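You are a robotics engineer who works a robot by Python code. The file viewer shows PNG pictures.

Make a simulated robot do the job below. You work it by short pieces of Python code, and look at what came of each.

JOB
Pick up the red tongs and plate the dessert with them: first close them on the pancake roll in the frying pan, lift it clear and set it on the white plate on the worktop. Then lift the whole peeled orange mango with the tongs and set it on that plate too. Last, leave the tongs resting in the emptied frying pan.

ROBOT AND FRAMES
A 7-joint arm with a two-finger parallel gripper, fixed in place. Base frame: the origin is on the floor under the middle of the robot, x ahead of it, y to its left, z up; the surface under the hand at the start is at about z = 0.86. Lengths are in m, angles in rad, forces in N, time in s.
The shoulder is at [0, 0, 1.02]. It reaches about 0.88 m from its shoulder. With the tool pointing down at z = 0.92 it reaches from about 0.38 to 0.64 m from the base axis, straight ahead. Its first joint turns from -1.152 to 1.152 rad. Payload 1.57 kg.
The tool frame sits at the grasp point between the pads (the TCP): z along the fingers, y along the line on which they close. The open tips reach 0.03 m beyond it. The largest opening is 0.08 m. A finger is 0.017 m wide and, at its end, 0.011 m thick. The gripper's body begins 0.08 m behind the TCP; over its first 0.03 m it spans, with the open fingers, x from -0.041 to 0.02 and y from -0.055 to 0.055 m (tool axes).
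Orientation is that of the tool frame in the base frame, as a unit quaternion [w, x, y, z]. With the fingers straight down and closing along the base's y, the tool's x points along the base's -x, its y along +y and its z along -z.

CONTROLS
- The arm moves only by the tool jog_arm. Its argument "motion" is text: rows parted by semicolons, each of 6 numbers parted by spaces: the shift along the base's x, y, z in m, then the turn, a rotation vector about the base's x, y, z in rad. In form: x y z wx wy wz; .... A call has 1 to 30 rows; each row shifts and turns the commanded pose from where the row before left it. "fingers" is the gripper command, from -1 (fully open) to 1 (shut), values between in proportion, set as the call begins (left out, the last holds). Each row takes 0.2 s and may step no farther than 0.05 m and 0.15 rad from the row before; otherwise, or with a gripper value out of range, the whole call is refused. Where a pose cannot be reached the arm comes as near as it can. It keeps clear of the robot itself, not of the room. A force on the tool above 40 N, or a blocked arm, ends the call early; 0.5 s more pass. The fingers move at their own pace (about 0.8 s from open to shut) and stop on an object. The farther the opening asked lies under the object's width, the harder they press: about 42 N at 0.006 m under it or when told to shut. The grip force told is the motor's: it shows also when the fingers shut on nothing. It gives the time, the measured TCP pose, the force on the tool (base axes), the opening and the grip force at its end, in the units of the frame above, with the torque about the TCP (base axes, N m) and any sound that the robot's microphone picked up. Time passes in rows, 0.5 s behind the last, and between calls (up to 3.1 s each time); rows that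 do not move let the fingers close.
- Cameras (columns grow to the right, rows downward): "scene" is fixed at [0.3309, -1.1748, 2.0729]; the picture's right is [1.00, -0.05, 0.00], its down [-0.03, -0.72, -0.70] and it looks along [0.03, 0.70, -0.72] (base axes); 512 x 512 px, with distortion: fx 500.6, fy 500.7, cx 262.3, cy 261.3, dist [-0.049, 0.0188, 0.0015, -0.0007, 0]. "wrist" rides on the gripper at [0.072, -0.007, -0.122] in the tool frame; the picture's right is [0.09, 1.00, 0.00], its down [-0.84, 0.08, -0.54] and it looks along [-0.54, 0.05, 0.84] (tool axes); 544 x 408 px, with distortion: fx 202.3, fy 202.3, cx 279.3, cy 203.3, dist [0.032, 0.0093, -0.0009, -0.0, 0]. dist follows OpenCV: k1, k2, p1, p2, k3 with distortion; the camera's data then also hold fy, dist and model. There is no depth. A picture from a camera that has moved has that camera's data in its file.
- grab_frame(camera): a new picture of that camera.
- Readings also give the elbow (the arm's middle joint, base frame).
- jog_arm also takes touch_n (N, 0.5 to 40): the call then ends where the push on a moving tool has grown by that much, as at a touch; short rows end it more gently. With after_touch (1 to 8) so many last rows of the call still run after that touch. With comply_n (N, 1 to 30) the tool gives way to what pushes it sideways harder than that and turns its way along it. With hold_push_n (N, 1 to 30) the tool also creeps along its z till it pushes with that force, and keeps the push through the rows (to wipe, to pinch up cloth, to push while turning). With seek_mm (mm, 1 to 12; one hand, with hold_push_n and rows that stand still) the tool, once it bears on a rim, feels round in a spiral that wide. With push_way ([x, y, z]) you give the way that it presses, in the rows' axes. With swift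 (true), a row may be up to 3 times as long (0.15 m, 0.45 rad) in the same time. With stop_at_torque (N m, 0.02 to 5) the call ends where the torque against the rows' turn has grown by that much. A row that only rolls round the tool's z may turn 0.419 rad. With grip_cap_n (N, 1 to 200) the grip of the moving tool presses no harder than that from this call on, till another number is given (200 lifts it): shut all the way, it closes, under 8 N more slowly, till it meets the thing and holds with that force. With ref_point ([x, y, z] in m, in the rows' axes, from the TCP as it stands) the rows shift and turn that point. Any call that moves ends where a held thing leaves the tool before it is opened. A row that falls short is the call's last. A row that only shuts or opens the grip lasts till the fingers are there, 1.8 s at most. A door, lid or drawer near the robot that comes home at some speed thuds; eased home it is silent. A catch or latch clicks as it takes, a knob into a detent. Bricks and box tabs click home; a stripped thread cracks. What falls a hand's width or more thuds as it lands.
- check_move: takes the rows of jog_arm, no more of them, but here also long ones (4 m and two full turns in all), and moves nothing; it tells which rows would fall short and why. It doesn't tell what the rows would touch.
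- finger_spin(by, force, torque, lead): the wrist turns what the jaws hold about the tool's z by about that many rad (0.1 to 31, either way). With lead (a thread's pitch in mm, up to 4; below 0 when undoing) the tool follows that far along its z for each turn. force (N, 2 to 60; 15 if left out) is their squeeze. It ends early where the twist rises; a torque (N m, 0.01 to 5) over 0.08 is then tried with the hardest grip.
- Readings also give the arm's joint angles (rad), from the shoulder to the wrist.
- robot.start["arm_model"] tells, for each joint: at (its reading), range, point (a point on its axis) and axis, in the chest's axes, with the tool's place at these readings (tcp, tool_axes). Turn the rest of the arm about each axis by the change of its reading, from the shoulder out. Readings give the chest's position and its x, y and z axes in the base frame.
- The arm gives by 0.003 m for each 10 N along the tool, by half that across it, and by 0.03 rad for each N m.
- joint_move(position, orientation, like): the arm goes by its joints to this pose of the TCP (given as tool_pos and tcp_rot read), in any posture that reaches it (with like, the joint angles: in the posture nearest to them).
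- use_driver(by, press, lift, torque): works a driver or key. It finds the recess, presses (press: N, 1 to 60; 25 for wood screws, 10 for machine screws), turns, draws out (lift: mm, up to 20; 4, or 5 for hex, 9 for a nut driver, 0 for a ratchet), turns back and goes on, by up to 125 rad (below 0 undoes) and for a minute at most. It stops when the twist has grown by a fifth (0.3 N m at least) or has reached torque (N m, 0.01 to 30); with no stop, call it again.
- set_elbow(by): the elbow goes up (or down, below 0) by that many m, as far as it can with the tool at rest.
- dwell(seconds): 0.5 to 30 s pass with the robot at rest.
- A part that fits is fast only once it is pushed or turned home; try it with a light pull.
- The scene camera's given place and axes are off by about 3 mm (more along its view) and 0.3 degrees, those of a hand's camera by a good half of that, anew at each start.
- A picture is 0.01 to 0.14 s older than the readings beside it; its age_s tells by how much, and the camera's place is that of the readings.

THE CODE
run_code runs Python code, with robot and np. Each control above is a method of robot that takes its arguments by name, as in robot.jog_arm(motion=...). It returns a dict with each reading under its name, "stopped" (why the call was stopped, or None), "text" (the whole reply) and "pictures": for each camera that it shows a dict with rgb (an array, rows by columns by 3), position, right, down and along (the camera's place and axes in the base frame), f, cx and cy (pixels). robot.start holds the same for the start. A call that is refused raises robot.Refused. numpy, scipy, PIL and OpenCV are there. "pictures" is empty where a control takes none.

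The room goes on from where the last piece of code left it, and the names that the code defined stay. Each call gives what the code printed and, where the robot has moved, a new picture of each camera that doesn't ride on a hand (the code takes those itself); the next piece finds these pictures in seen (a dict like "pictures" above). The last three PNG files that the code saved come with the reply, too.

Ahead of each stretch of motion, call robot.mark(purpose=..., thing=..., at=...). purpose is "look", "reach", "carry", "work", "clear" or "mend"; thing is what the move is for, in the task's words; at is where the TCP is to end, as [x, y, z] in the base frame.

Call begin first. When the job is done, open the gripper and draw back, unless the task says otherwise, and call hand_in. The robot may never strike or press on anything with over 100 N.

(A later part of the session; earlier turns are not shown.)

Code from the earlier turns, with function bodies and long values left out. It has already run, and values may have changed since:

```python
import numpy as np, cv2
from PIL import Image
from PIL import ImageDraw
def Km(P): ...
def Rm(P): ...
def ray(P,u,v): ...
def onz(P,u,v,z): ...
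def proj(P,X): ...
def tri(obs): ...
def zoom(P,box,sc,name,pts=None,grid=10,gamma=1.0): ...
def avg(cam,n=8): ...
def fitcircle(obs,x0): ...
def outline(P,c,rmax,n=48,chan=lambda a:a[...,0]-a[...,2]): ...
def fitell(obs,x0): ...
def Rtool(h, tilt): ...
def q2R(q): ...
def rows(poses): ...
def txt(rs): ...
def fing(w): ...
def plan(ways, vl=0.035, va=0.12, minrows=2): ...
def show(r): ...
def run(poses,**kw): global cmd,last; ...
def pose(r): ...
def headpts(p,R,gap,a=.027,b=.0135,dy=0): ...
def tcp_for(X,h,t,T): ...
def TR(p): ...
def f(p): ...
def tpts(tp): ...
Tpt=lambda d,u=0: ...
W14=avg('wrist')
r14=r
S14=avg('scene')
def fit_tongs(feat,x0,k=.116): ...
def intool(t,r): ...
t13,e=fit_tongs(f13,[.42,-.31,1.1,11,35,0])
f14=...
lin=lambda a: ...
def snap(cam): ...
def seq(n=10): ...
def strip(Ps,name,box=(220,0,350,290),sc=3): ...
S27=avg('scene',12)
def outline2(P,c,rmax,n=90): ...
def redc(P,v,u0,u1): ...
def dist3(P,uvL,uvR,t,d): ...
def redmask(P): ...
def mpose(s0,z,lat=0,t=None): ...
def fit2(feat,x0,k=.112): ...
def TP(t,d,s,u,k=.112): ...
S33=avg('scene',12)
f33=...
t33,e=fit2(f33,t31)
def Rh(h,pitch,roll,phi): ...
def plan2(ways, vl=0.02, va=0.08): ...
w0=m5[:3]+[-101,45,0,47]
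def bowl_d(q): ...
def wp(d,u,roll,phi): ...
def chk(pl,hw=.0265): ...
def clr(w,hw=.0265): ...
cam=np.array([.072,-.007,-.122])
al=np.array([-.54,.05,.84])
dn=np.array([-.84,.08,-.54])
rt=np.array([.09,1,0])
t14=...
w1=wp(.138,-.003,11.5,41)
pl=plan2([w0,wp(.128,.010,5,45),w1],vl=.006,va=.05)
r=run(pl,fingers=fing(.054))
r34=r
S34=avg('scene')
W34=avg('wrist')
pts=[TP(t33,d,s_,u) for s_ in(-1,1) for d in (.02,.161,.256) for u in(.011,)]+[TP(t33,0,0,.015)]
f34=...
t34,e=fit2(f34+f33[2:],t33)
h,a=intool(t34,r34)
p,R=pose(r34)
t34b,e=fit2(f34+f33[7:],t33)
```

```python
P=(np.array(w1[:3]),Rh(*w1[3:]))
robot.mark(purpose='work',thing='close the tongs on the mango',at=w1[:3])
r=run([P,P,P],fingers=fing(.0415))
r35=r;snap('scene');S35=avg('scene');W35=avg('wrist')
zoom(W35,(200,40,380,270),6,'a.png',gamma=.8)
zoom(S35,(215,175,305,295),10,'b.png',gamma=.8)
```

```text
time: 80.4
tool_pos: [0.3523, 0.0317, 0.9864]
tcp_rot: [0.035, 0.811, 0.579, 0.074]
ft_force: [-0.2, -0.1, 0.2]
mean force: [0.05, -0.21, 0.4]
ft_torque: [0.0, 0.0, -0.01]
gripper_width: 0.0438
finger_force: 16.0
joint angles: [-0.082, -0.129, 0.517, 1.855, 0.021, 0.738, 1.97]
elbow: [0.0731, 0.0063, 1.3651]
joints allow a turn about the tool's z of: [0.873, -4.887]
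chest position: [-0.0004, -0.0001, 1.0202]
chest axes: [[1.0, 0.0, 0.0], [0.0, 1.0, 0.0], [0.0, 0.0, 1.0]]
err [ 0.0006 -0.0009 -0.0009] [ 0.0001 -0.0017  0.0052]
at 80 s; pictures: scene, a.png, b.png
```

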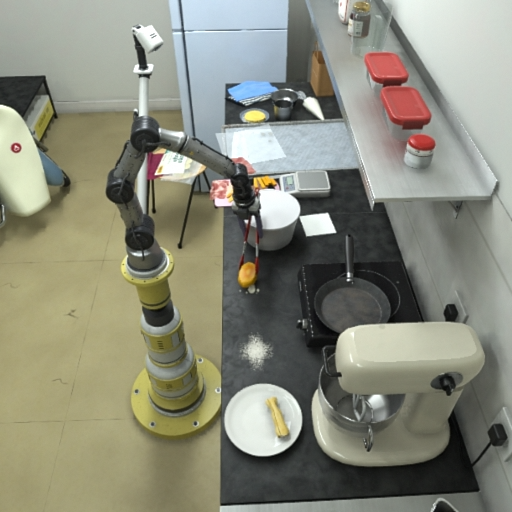

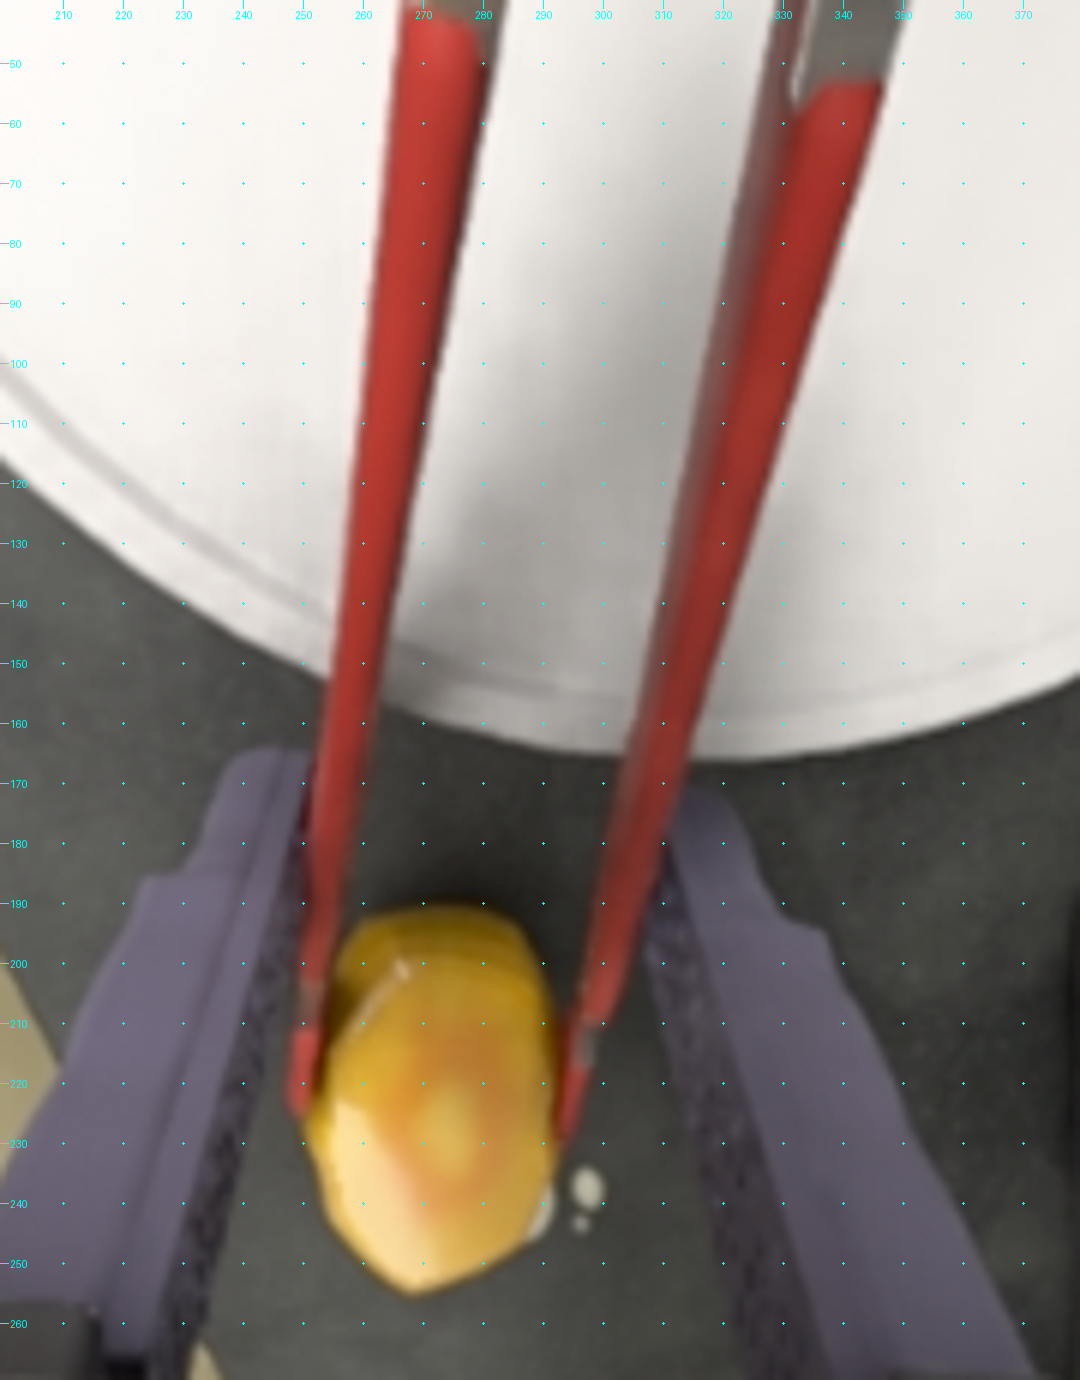

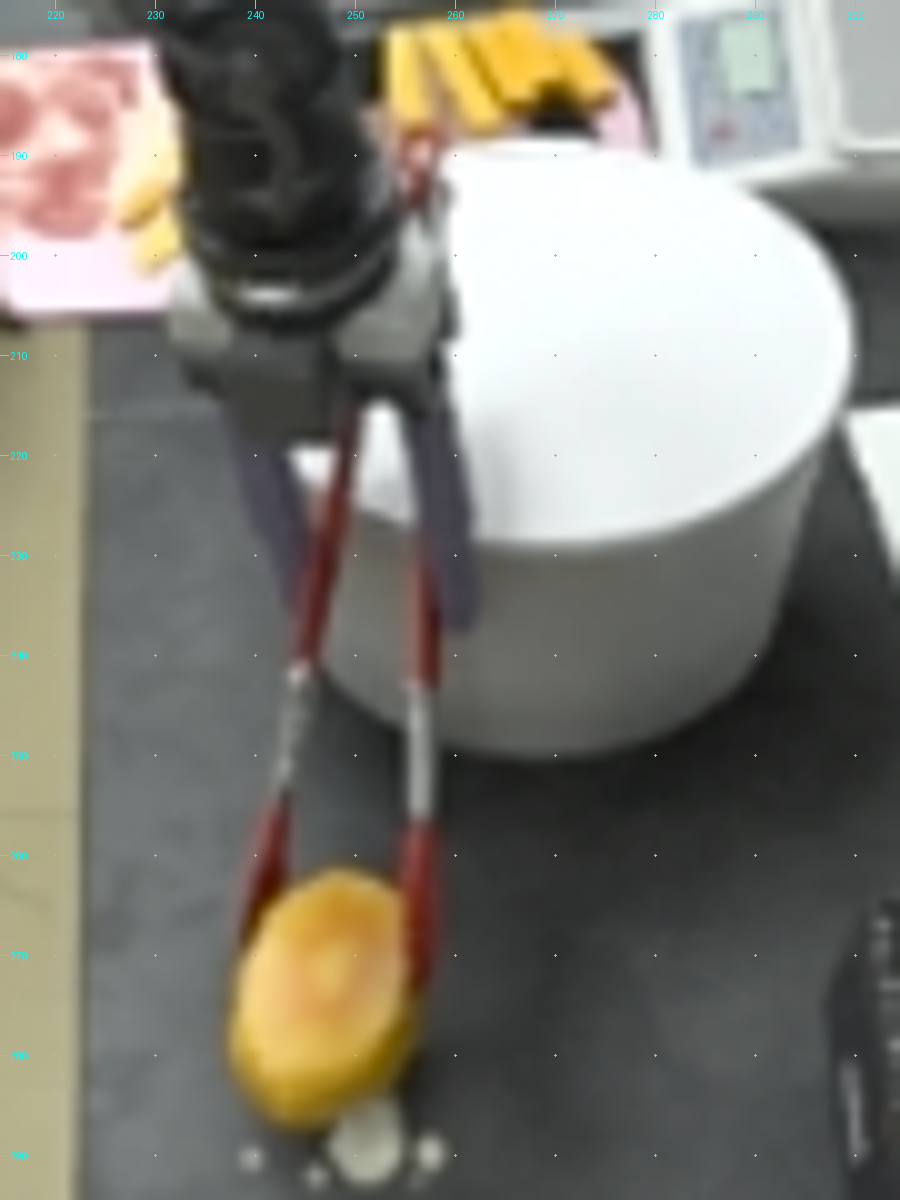

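```python
w2=[w1[0]-.003,w1[1]-.018,w1[2]+.02]+w1[3:]
robot.mark(purpose='carry',thing='mango',at=[.305,-.49,.99])
r=run(plan2([w1,w2],vl=.007))
Ws=seq(8)
r36=r;S36=avg('scene');W36=avg('wrist')
strip([W35,Ws[0],Ws[3],W36],'a.png',box=(230,20,360,270))
zoom(S36,(215,175,305,295),10,'b.png',gamma=.8)
```

```text
time: 82.1
tool_pos: [0.3483, 0.0156, 1.006]
tcp_rot: [0.035, 0.811, 0.579, 0.071]
ft_force: [0.7, 0.4, -0.9]
ft_torque: [0.02, 0.03, -0.01]
gripper_width: 0.0435
finger_force: 10.0
joint angles: [-0.031, -0.154, 0.485, 1.848, 0.03, 0.803, 1.916]
elbow: [0.0558, 0.0008, 1.3673]
joints allow a turn about the tool's z of: [1.047, -4.887]
chest position: [-0.0004, -0.0001, 1.0202]
chest axes: [[1.0, 0.0, 0.0], [0.0, 1.0, 0.0], [0.0, 0.0, 1.0]]
err [-0.0004  0.001  -0.0013] [-0.0034  0.0032  0.005 ]
at 82 s; pictures: scene, a.png, b.png
```

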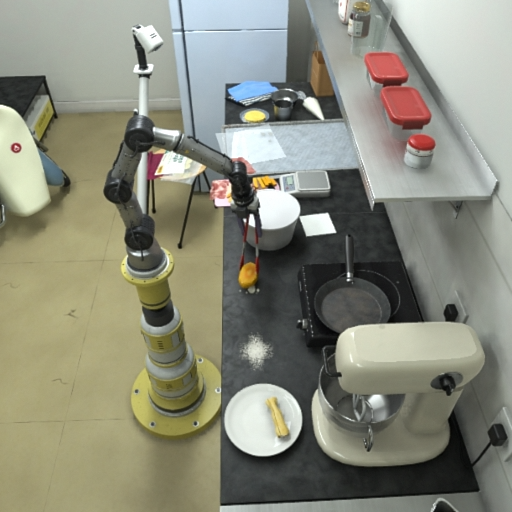

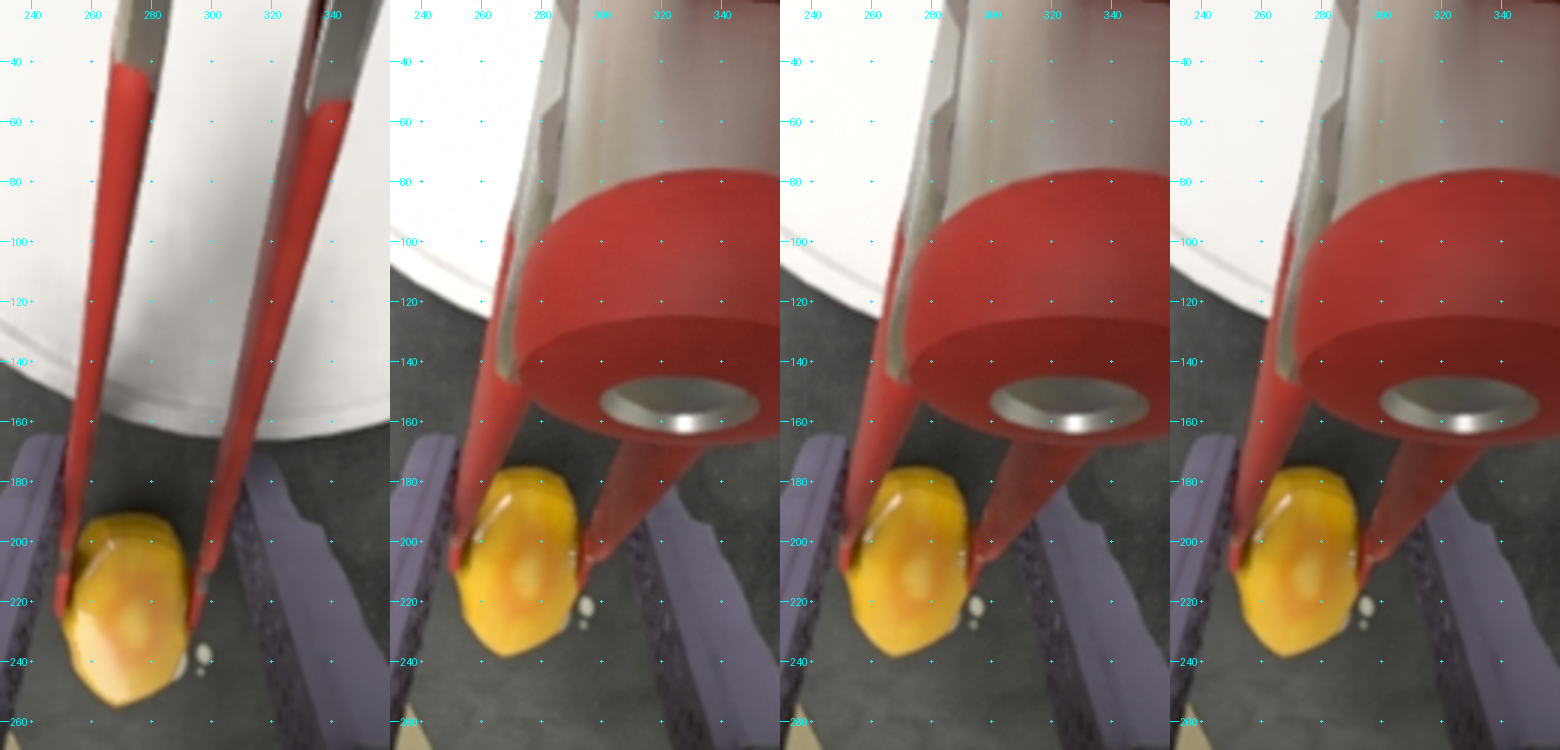

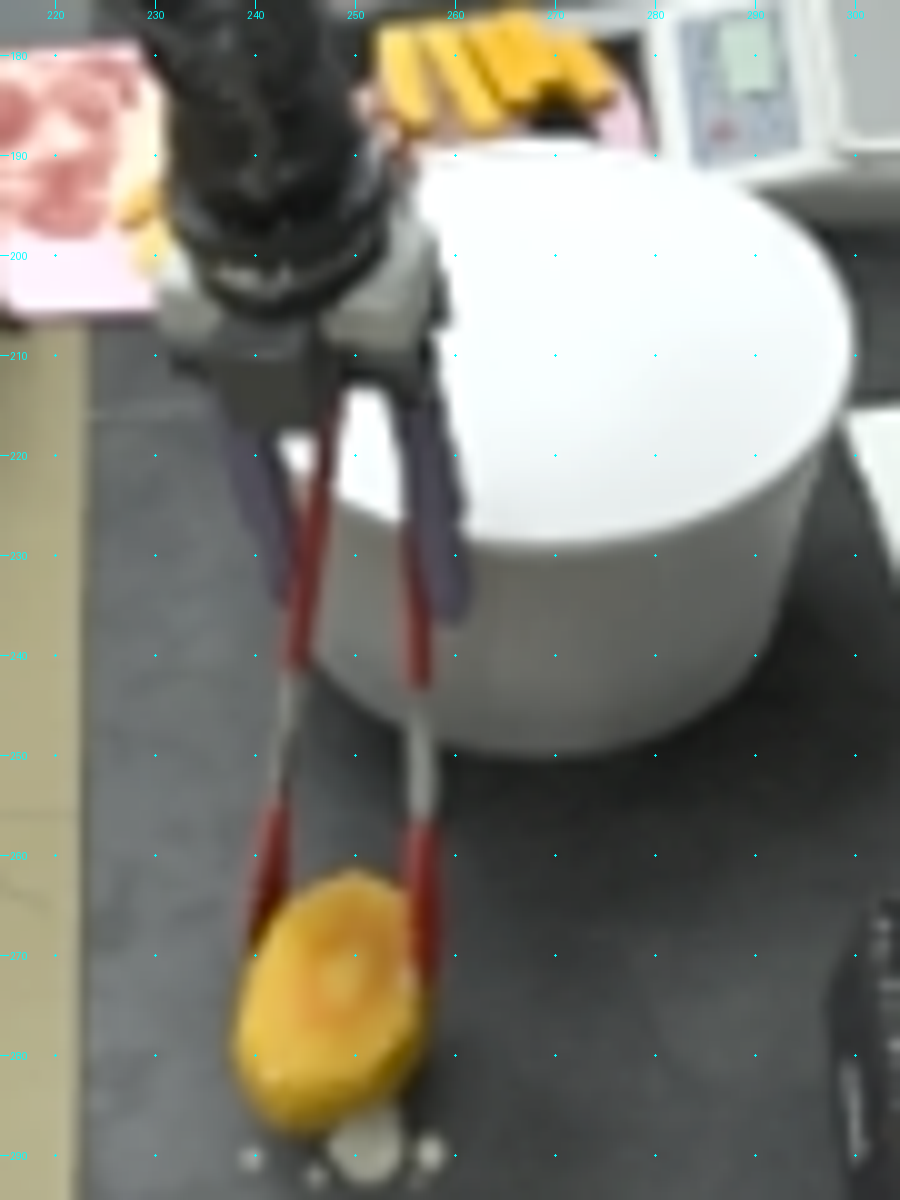

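```python
P=(np.array(w2[:3]),Rh(*w2[3:]))
r=run([P,P],fingers=fing(.0384))
w3=[w2[0]-.003,w2[1]-.02,w2[2]+.005,w2[3],w2[4],w2[5],50]
r=run(plan2([w2,w3],vl=.008,va=.05))
Ws=seq(8)
r37=r;S37=avg('scene');W37=avg('wrist')
strip([W36,Ws[0],Ws[3],W37],'a.png',box=(230,20,360,270))
zoom(S37,(215,175,305,305),10,'b.png',gamma=.8)
```

```text
time: 83.3
tool_pos: [0.3485, 0.0157, 1.0064]
tcp_rot: [0.036, 0.811, 0.579, 0.071]
ft_force: [0.3, -0.4, -1.2]
mean force: [0.21, 0.32, -1.46]
ft_torque: [0.0, 0.03, -0.04]
gripper_width: 0.0408
finger_force: 18.9
joint angles: [-0.031, -0.154, 0.485, 1.848, 0.028, 0.803, 1.918]
elbow: [0.0558, 0.0008, 1.3673]
joints allow a turn about the tool's z of: [1.047, -4.887]
chest position: [-0.0004, -0.0001, 1.0202]
chest axes: [[1.0, 0.0, 0.0], [0.0, 1.0, 0.0], [0.0, 0.0, 1.0]]
err [-0.0002  0.0011 -0.0009] [-0.005   0.0021  0.0049]
time: 84.8
tool_pos: [0.3441, -0.0052, 1.0122]
tcp_rot: [0.08, 0.814, 0.576, 0.007]
ft_force: [0.0, -0.5, -1.1]
ft_torque: [0.06, -0.01, 0.01]
gripper_width: 0.0399
finger_force: 11.8
joint angles: [-0.066, -0.127, 0.469, 1.82, -0.166, 0.888, 2.077]
elbow: [0.0651, 0.0042, 1.369]
joints allow a turn about the tool's z of: [0.873, -5.061]
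chest position: [-0.0004, -0.0001, 1.0202]
chest axes: [[1.0, 0.0, 0.0], [0.0, 1.0, 0.0], [0.0, 0.0, 1.0]]
err [-0.0016  0.0002 -0.0001] [-0.0031  0.0041  0.0076]
at 85 s; pictures: scene, a.png, b.png
```

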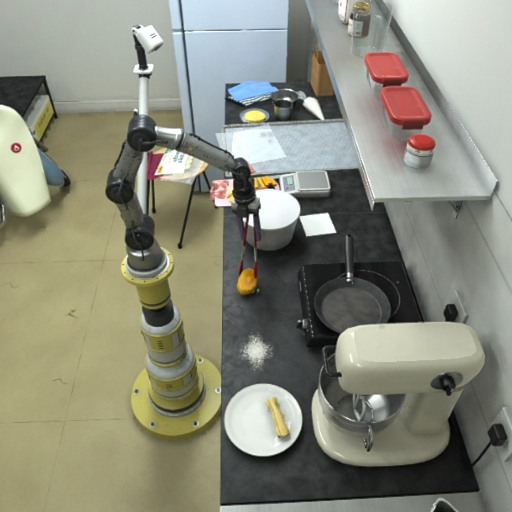

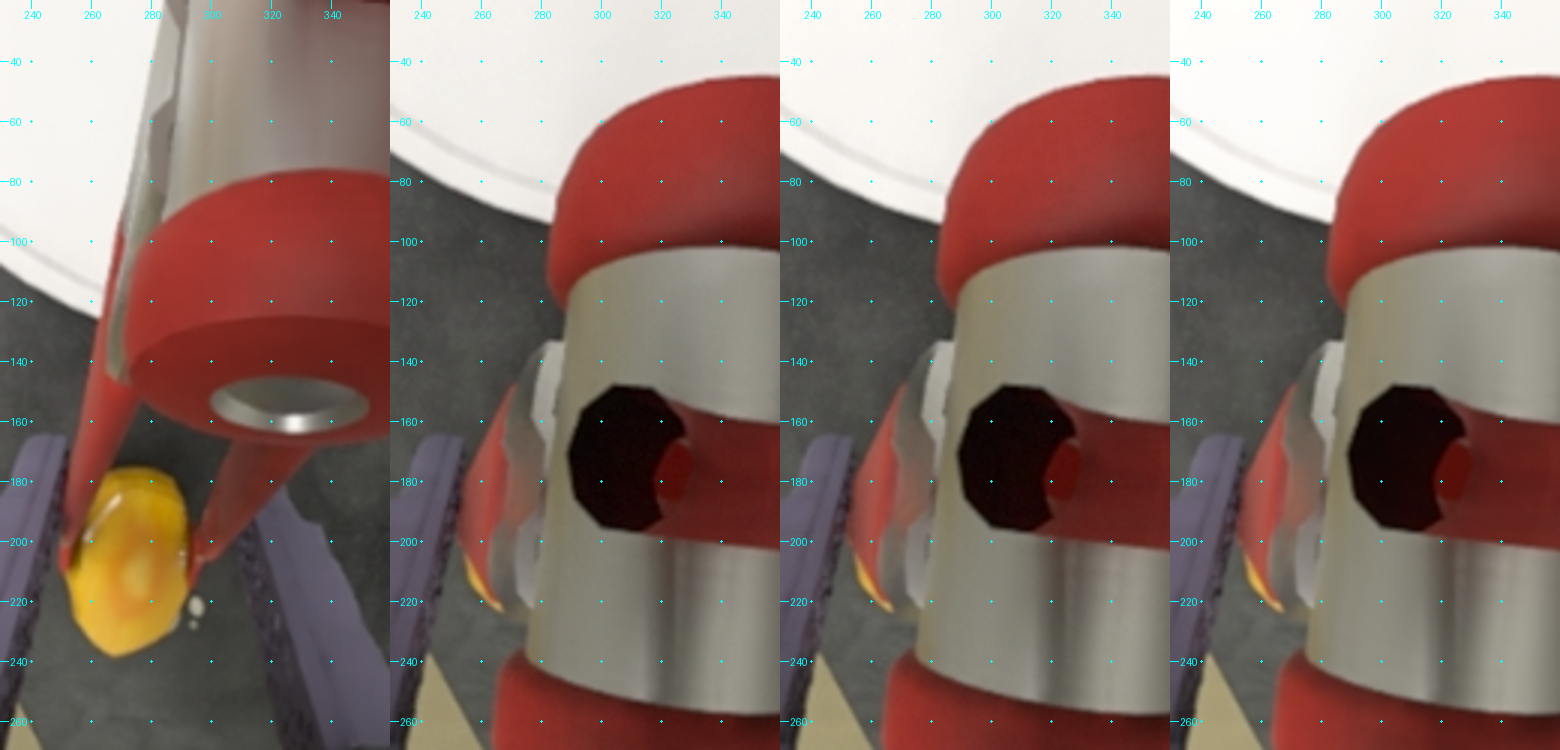

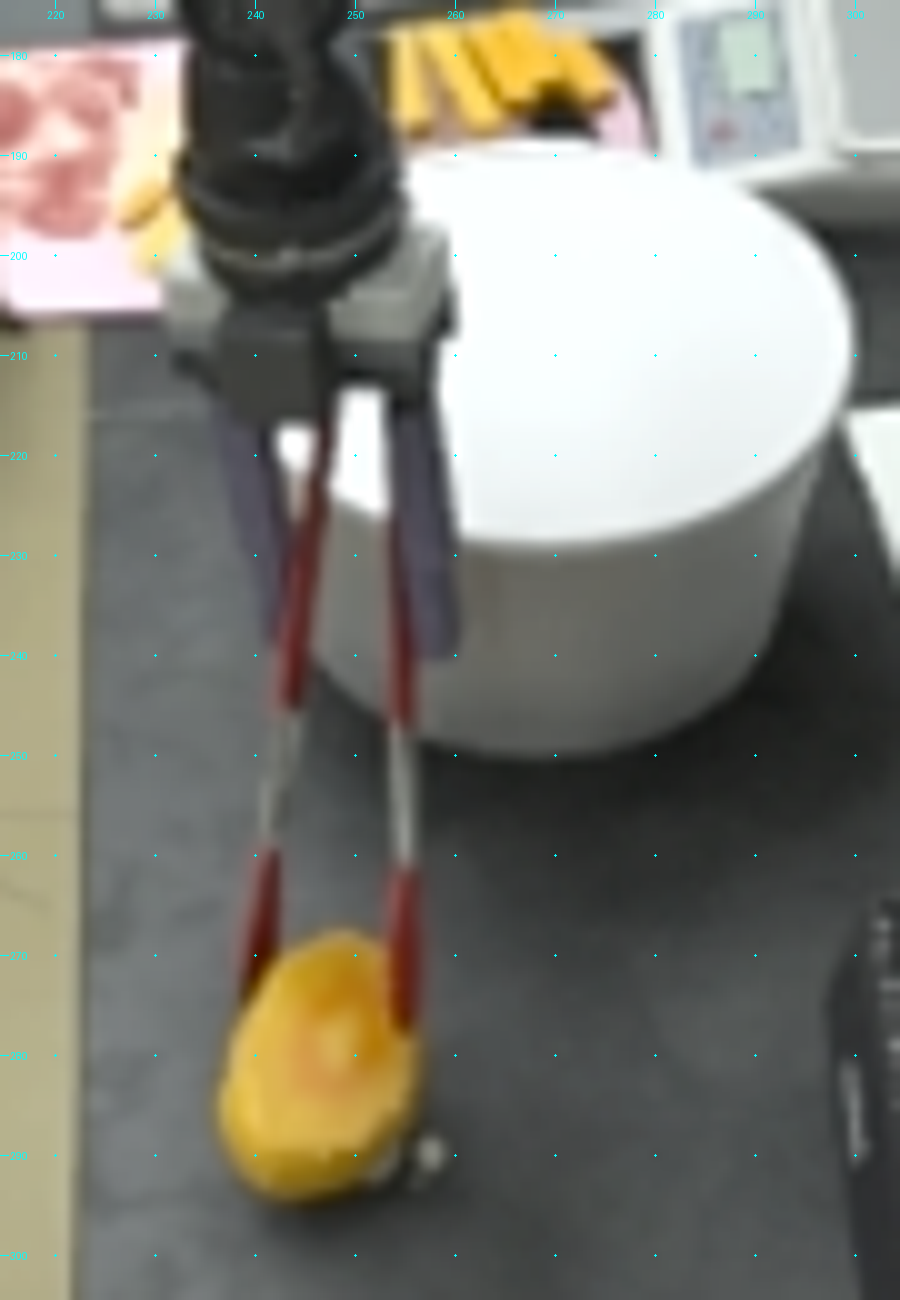

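```python
r=robot.dwell(seconds=0.5); print(r['text'])
r38=r;snap('scene');S38=avg('scene',16);W38=avg('wrist')
ims=[]
for Sx in (S34,S35,S36,S38):
    zoom(Sx,(232,250,264,300),13,'/tmp/t.bmp',gamma=.9); ims.append(np.array(Image.open('/tmp/t.bmp')))
Image.fromarray(np.hstack(ims)).save('a.png')
zoom(W38,(140,0,500,408),3,'b.png',grid=20)
def tong_from(r,phi,k,d0=.1425,u0=-.004):
    p,R=pose(r); T=R@Rtool(0,phi).T; h=p+R@[-.0085,0,.03]-T@[d0,0,u0]
    return lambda d,s,u: h+T@np.array([d,s*(.0055+k*d),u])
for phi in (54,56,58):
    F=tong_from(r38,phi,.085); print(phi,proj(S38,[F(.161,-1,.008),F(.161,1,.008),F(.207,-1,.005),F(.207,1,.005),F(.264,1,0)]).round(1).tolist(),proj(W38,F(-.008,0,0)))
    print('   corners',F(.264,-1,-.014),F(.264,1,-.014),'fore',F(.264,-1,.014),F(.264,1,.014))
print('spot',onz(S38,247.7,278.8,.8855),'before',onz(S33,247.8,270.7,.8855))
```

```text
time: 85.3
tool_pos: [0.3442, -0.0051, 1.0122]
tcp_rot: [0.08, 0.814, 0.576, 0.007]
ft_force: [-0.3, -0.4, -2.2]
mean force: [0.09, 0.0, -1.51]
ft_torque: [0.05, -0.01, -0.03]
gripper_width: 0.0399
finger_force: 12.3
joint angles: [-0.068, -0.126, 0.469, 1.82, -0.166, 0.888, 2.077]
elbow: [0.0643, 0.0032, 1.3704]
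chest position: [-0.0004, -0.0001, 1.0202]
chest axes: [[1.0, 0.0, 0.0], [0.0, 1.0, 0.0], [0.0, 0.0, 1.0]]
54 [[242.0, 244.1], [253.5, 245.3], [240.0, 258.4], [253.7, 259.9], [254.2, 277.8]] [[359.0245  23.3304]]
   corners [ 0.3077 -0.0798  0.8817] [ 0.36   -0.0979  0.8894] fore [ 0.2984 -0.099   0.8998] [ 0.3507 -0.1172  0.9075]
56 [[242.1, 244.2], [253.5, 245.4], [240.3, 258.4], [254.0, 259.9], [254.6, 277.7]] [[353.9341  79.1605]]
   corners [ 0.3092 -0.0766  0.8793] [ 0.3615 -0.0947  0.887 ] fore [ 0.2998 -0.0965  0.8966] [ 0.3521 -0.1146  0.9043]
58 [[242.1, 244.3], [253.6, 245.5], [240.5, 258.5], [254.2, 260.0], [255.1, 277.6]] [[348.7209 133.6625]]
   corners [ 0.3107 -0.0733  0.877 ] [ 0.363  -0.0915  0.8847] fore [ 0.3011 -0.0938  0.8935] [ 0.3534 -0.1119  0.9013]
spot [ 0.3346 -0.099   0.8855] before [ 0.3358 -0.0636  0.8855]
at 85 s; pictures: scene, a.png, b.png
```

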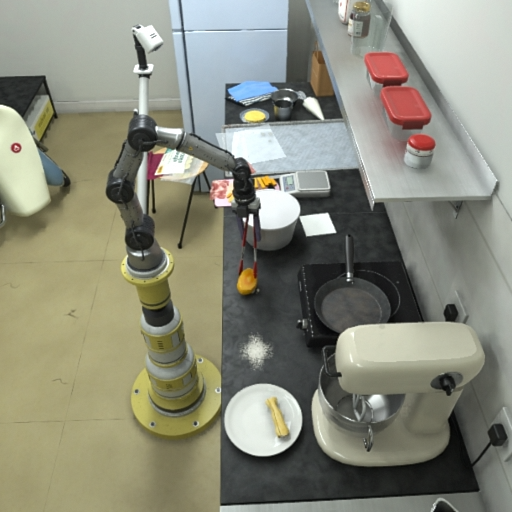

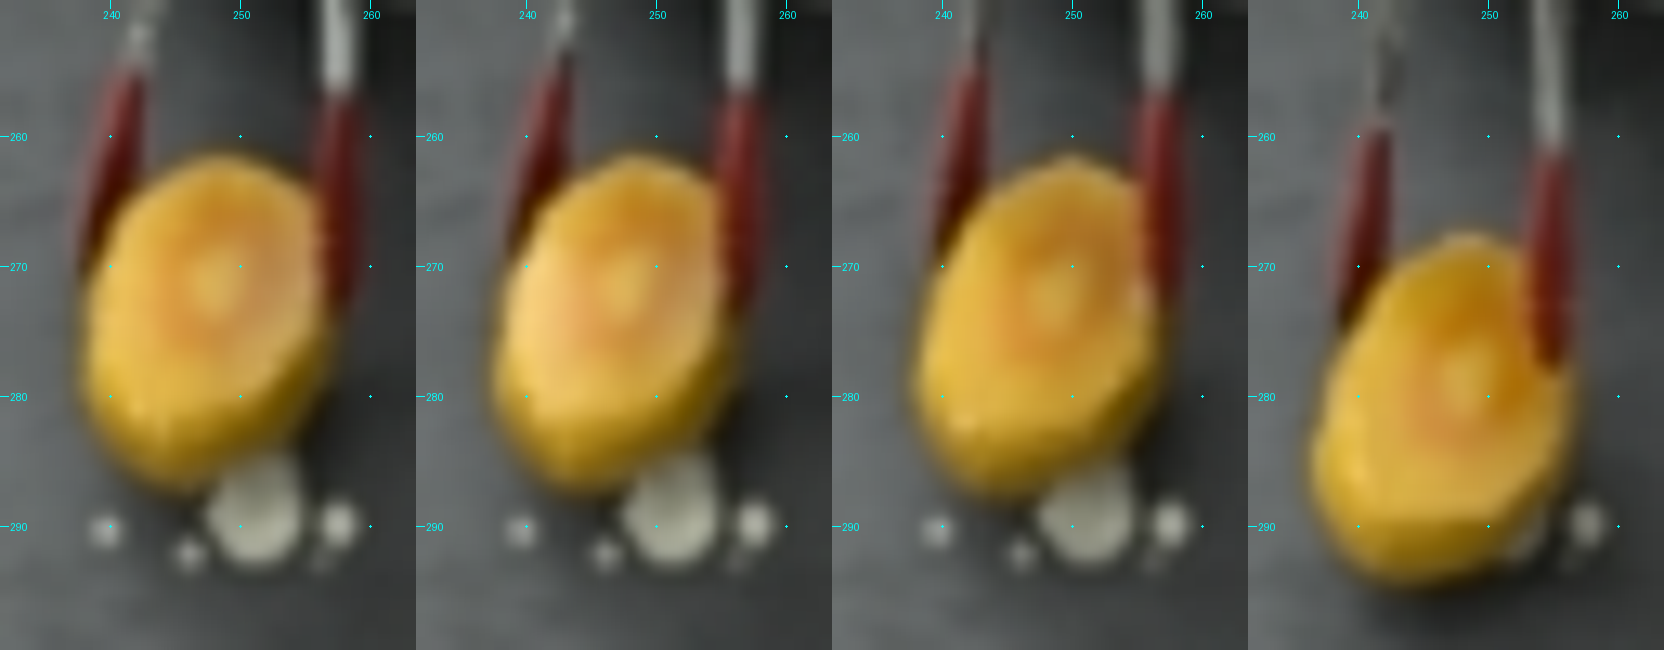

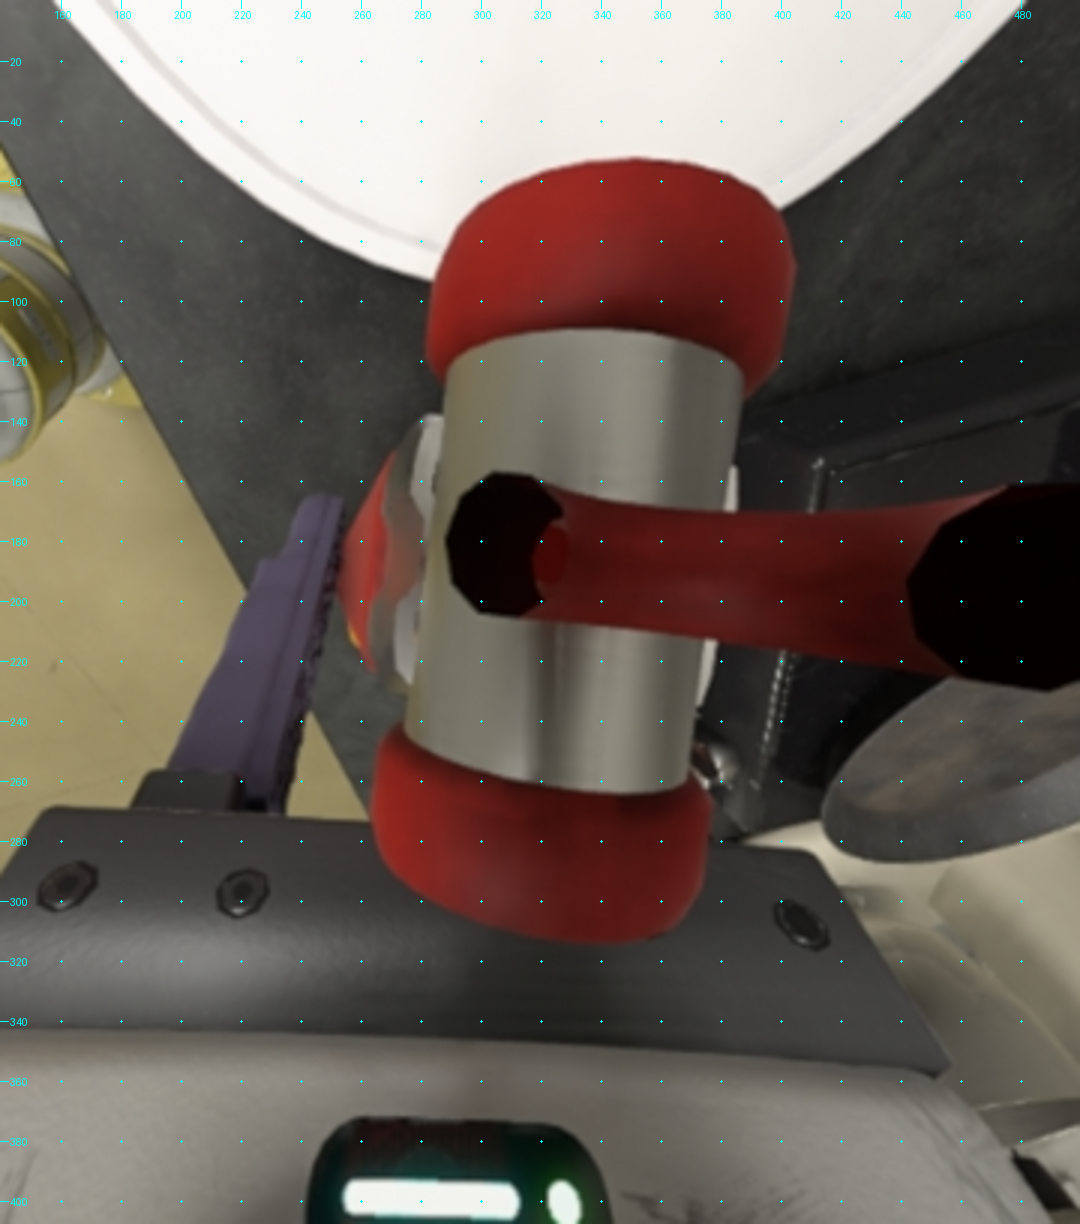

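```python
w4=[w3[0]-.001,w3[1]-.002,w3[2]-.004,w3[3],44,10,69]
r=run(plan2([w3,w4],vl=.008,va=.06))
r=robot.dwell(seconds=0.5); print(r['text'])
r39=r;snap('scene');S39=avg('scene',12);W39=avg('wrist')
zoom(W39,(170,80,400,300),5,'a.png',gamma=.8)
zoom(S39,(215,175,305,305),10,'b.png',gamma=.8)
```

```text
time: 86.1
tool_pos: [0.3443, -0.0053, 1.0095]
tcp_rot: [0.113, 0.811, 0.572, -0.042]
ft_force: [0.0, -0.2, -0.3]
ft_torque: [-0.04, 0.0, -0.01]
gripper_width: 0.0387
finger_force: 2.1
joint angles: [-0.138, -0.091, 0.471, 1.794, -0.295, 0.958, 2.222]
elbow: [0.0789, 0.0097, 1.363]
joints allow a turn about the tool's z of: [0.698, -5.236]
chest position: [-0.0004, -0.0001, 1.0202]
chest axes: [[1.0, 0.0, 0.0], [0.0, 1.0, 0.0], [0.0, 0.0, 1.0]]
stopped in row 4: the held thing left the tool; the commanded pose is now the measured one
err [-0.0004  0.0021  0.0012] [ 0.2109 -0.082   0.0218]
time: 86.7
tool_pos: [0.3443, -0.0053, 1.009]
tcp_rot: [0.113, 0.811, 0.572, -0.041]
ft_force: [-0.1, -0.1, 0.6]
mean force: [0.01, 0.2, 0.33]
ft_torque: [0.02, 0.03, 0.03]
gripper_width: 0.0387
finger_force: 1.9
joint angles: [-0.136, -0.091, 0.471, 1.794, -0.295, 0.956, 2.222]
elbow: [0.0789, 0.0097, 1.363]
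chest position: [-0.0004, -0.0001, 1.0202]
chest axes: [[1.0, 0.0, 0.0], [0.0, 1.0, 0.0], [0.0, 0.0, 1.0]]
at 87 s; pictures: scene, a.png, b.png
```

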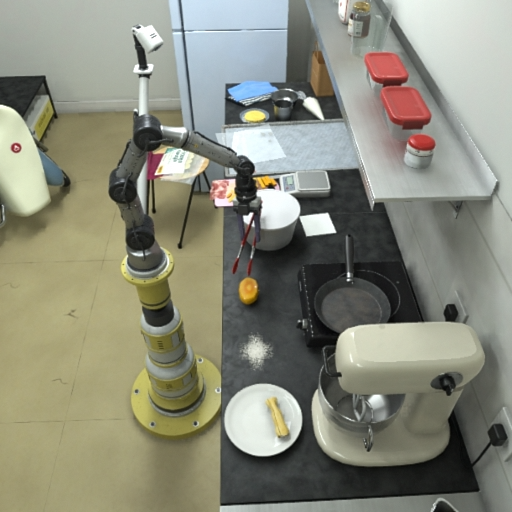

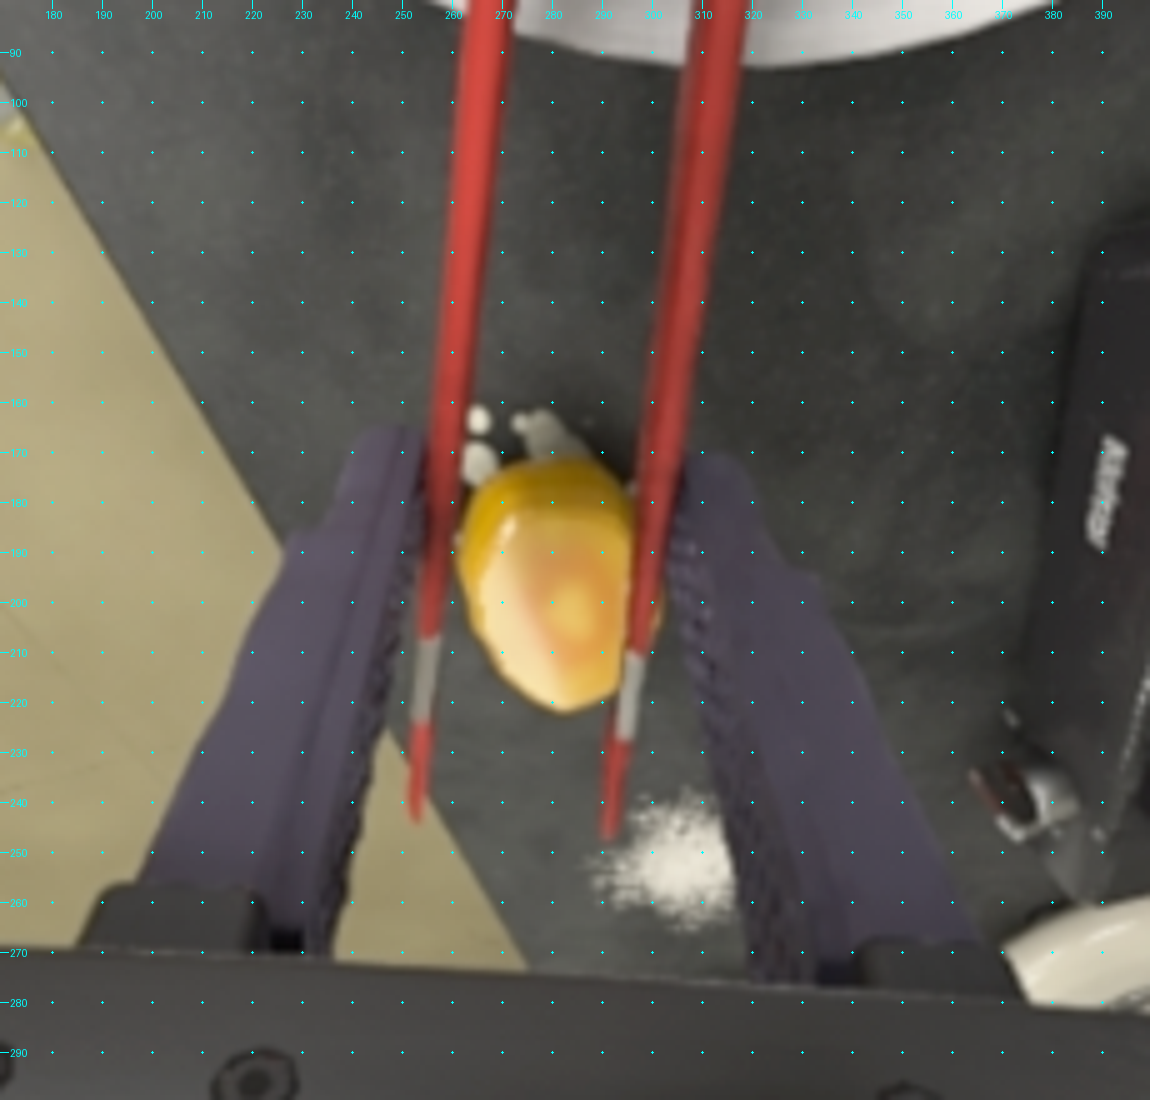

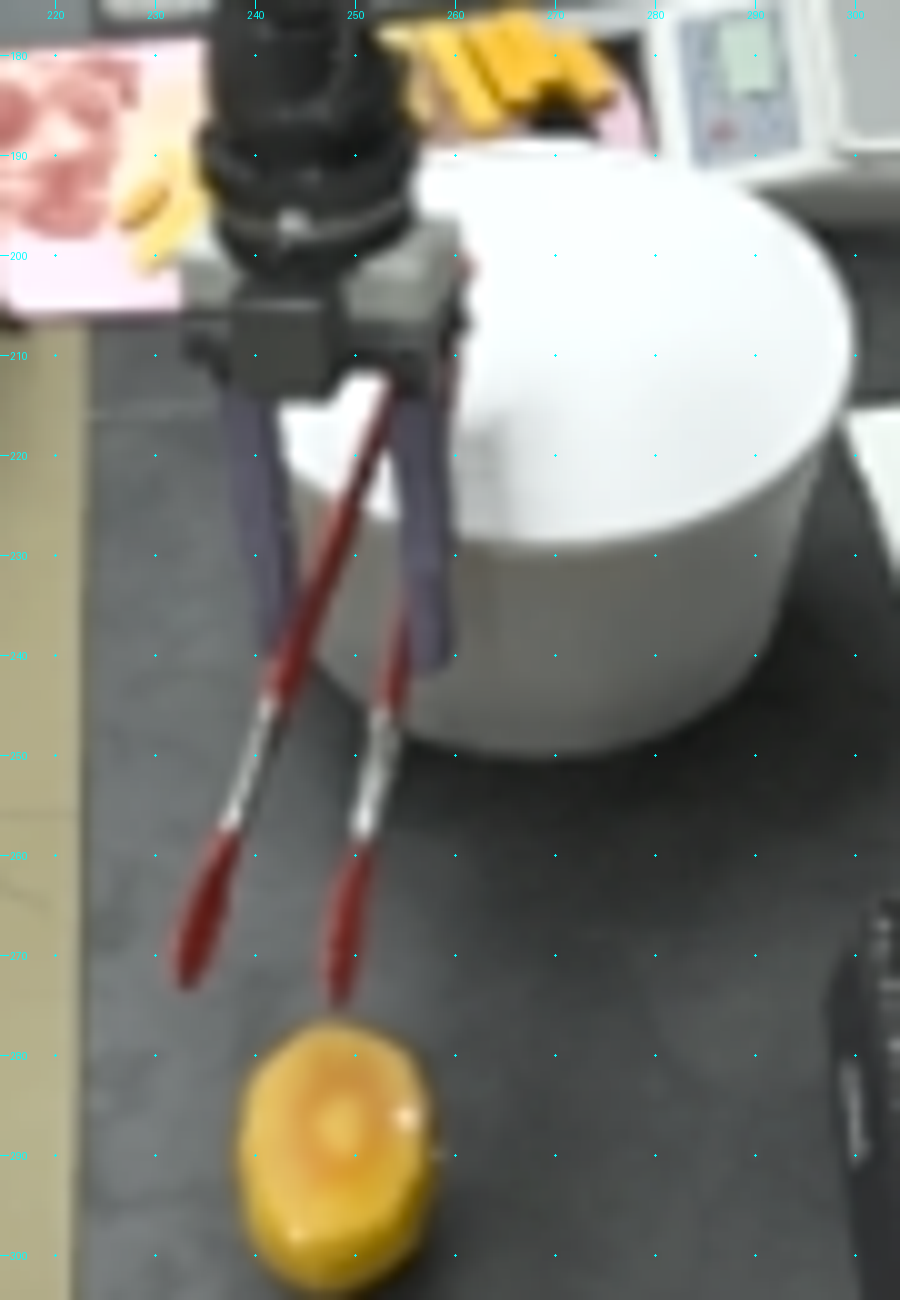

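```python
zoom(W39,(200,0,380,270),5,'a.png',gamma=.8)
oS=outline2(S39,(247.8,290),20); oW=[q for q in outline2(W39,(281,197),32) if 263.5<q[0]<292 and q[1]>178 or (q[1]>200 and q[0]<292)]
print('spot',tri([(W39,283.5,202),(S39,248.2,287.3)]))
el,sd=fitell([(W39,*q) for q in oW]+[(S39,*q) for q in oS],[.335,-.135,.875,.047,.031,.018,1.5]); print(el,np.degrees(el[6]),sd)
im=Image.new('RGB',(1400,800),'white');d=ImageDraw.Draw(im)
Xs={}
for i,(nm,Sx,c) in enumerate([('27',S27,(248.3,273)),('39',S39,(247.8,290))]):
    o=outline2(Sx,c,20); Y=np.array([onz(Sx,*q,.872)[:2] for q in o]); M=cv2.moments((Y*1000).astype(np.float32)); cc=np.array([M['m10'],M['m01']])/M['m00']/1000
    print(nm,cc,np.degrees(.5*np.arctan2(2*M['mu11'],M['mu20']-M['mu02']))); Xs[nm]=Y-cc
    for q in (Y-cc)*6000: d.ellipse([350+700*i+q[0]-2,400-q[1]-2,350+700*i+q[0]+2,400-q[1]+2],fill='black')
im.save('b.png'); zoom(W39,(250,160,315,230),15,'c.png',gamma=.8)
```

```text
spot (array([ 0.3354, -0.1364,  0.8869]), [0.0002, 0.0002])
[ 0.3335 -0.1353  0.8727  0.044   0.0298  0.0401  1.4541] 83.3143715907692 0.0007071958456273768
27 [ 0.3375 -0.0607] 88.83122749094646
39 [ 0.3335 -0.1336] 86.61264744499002
at 87 s; pictures: a.png, b.png, c.png
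```

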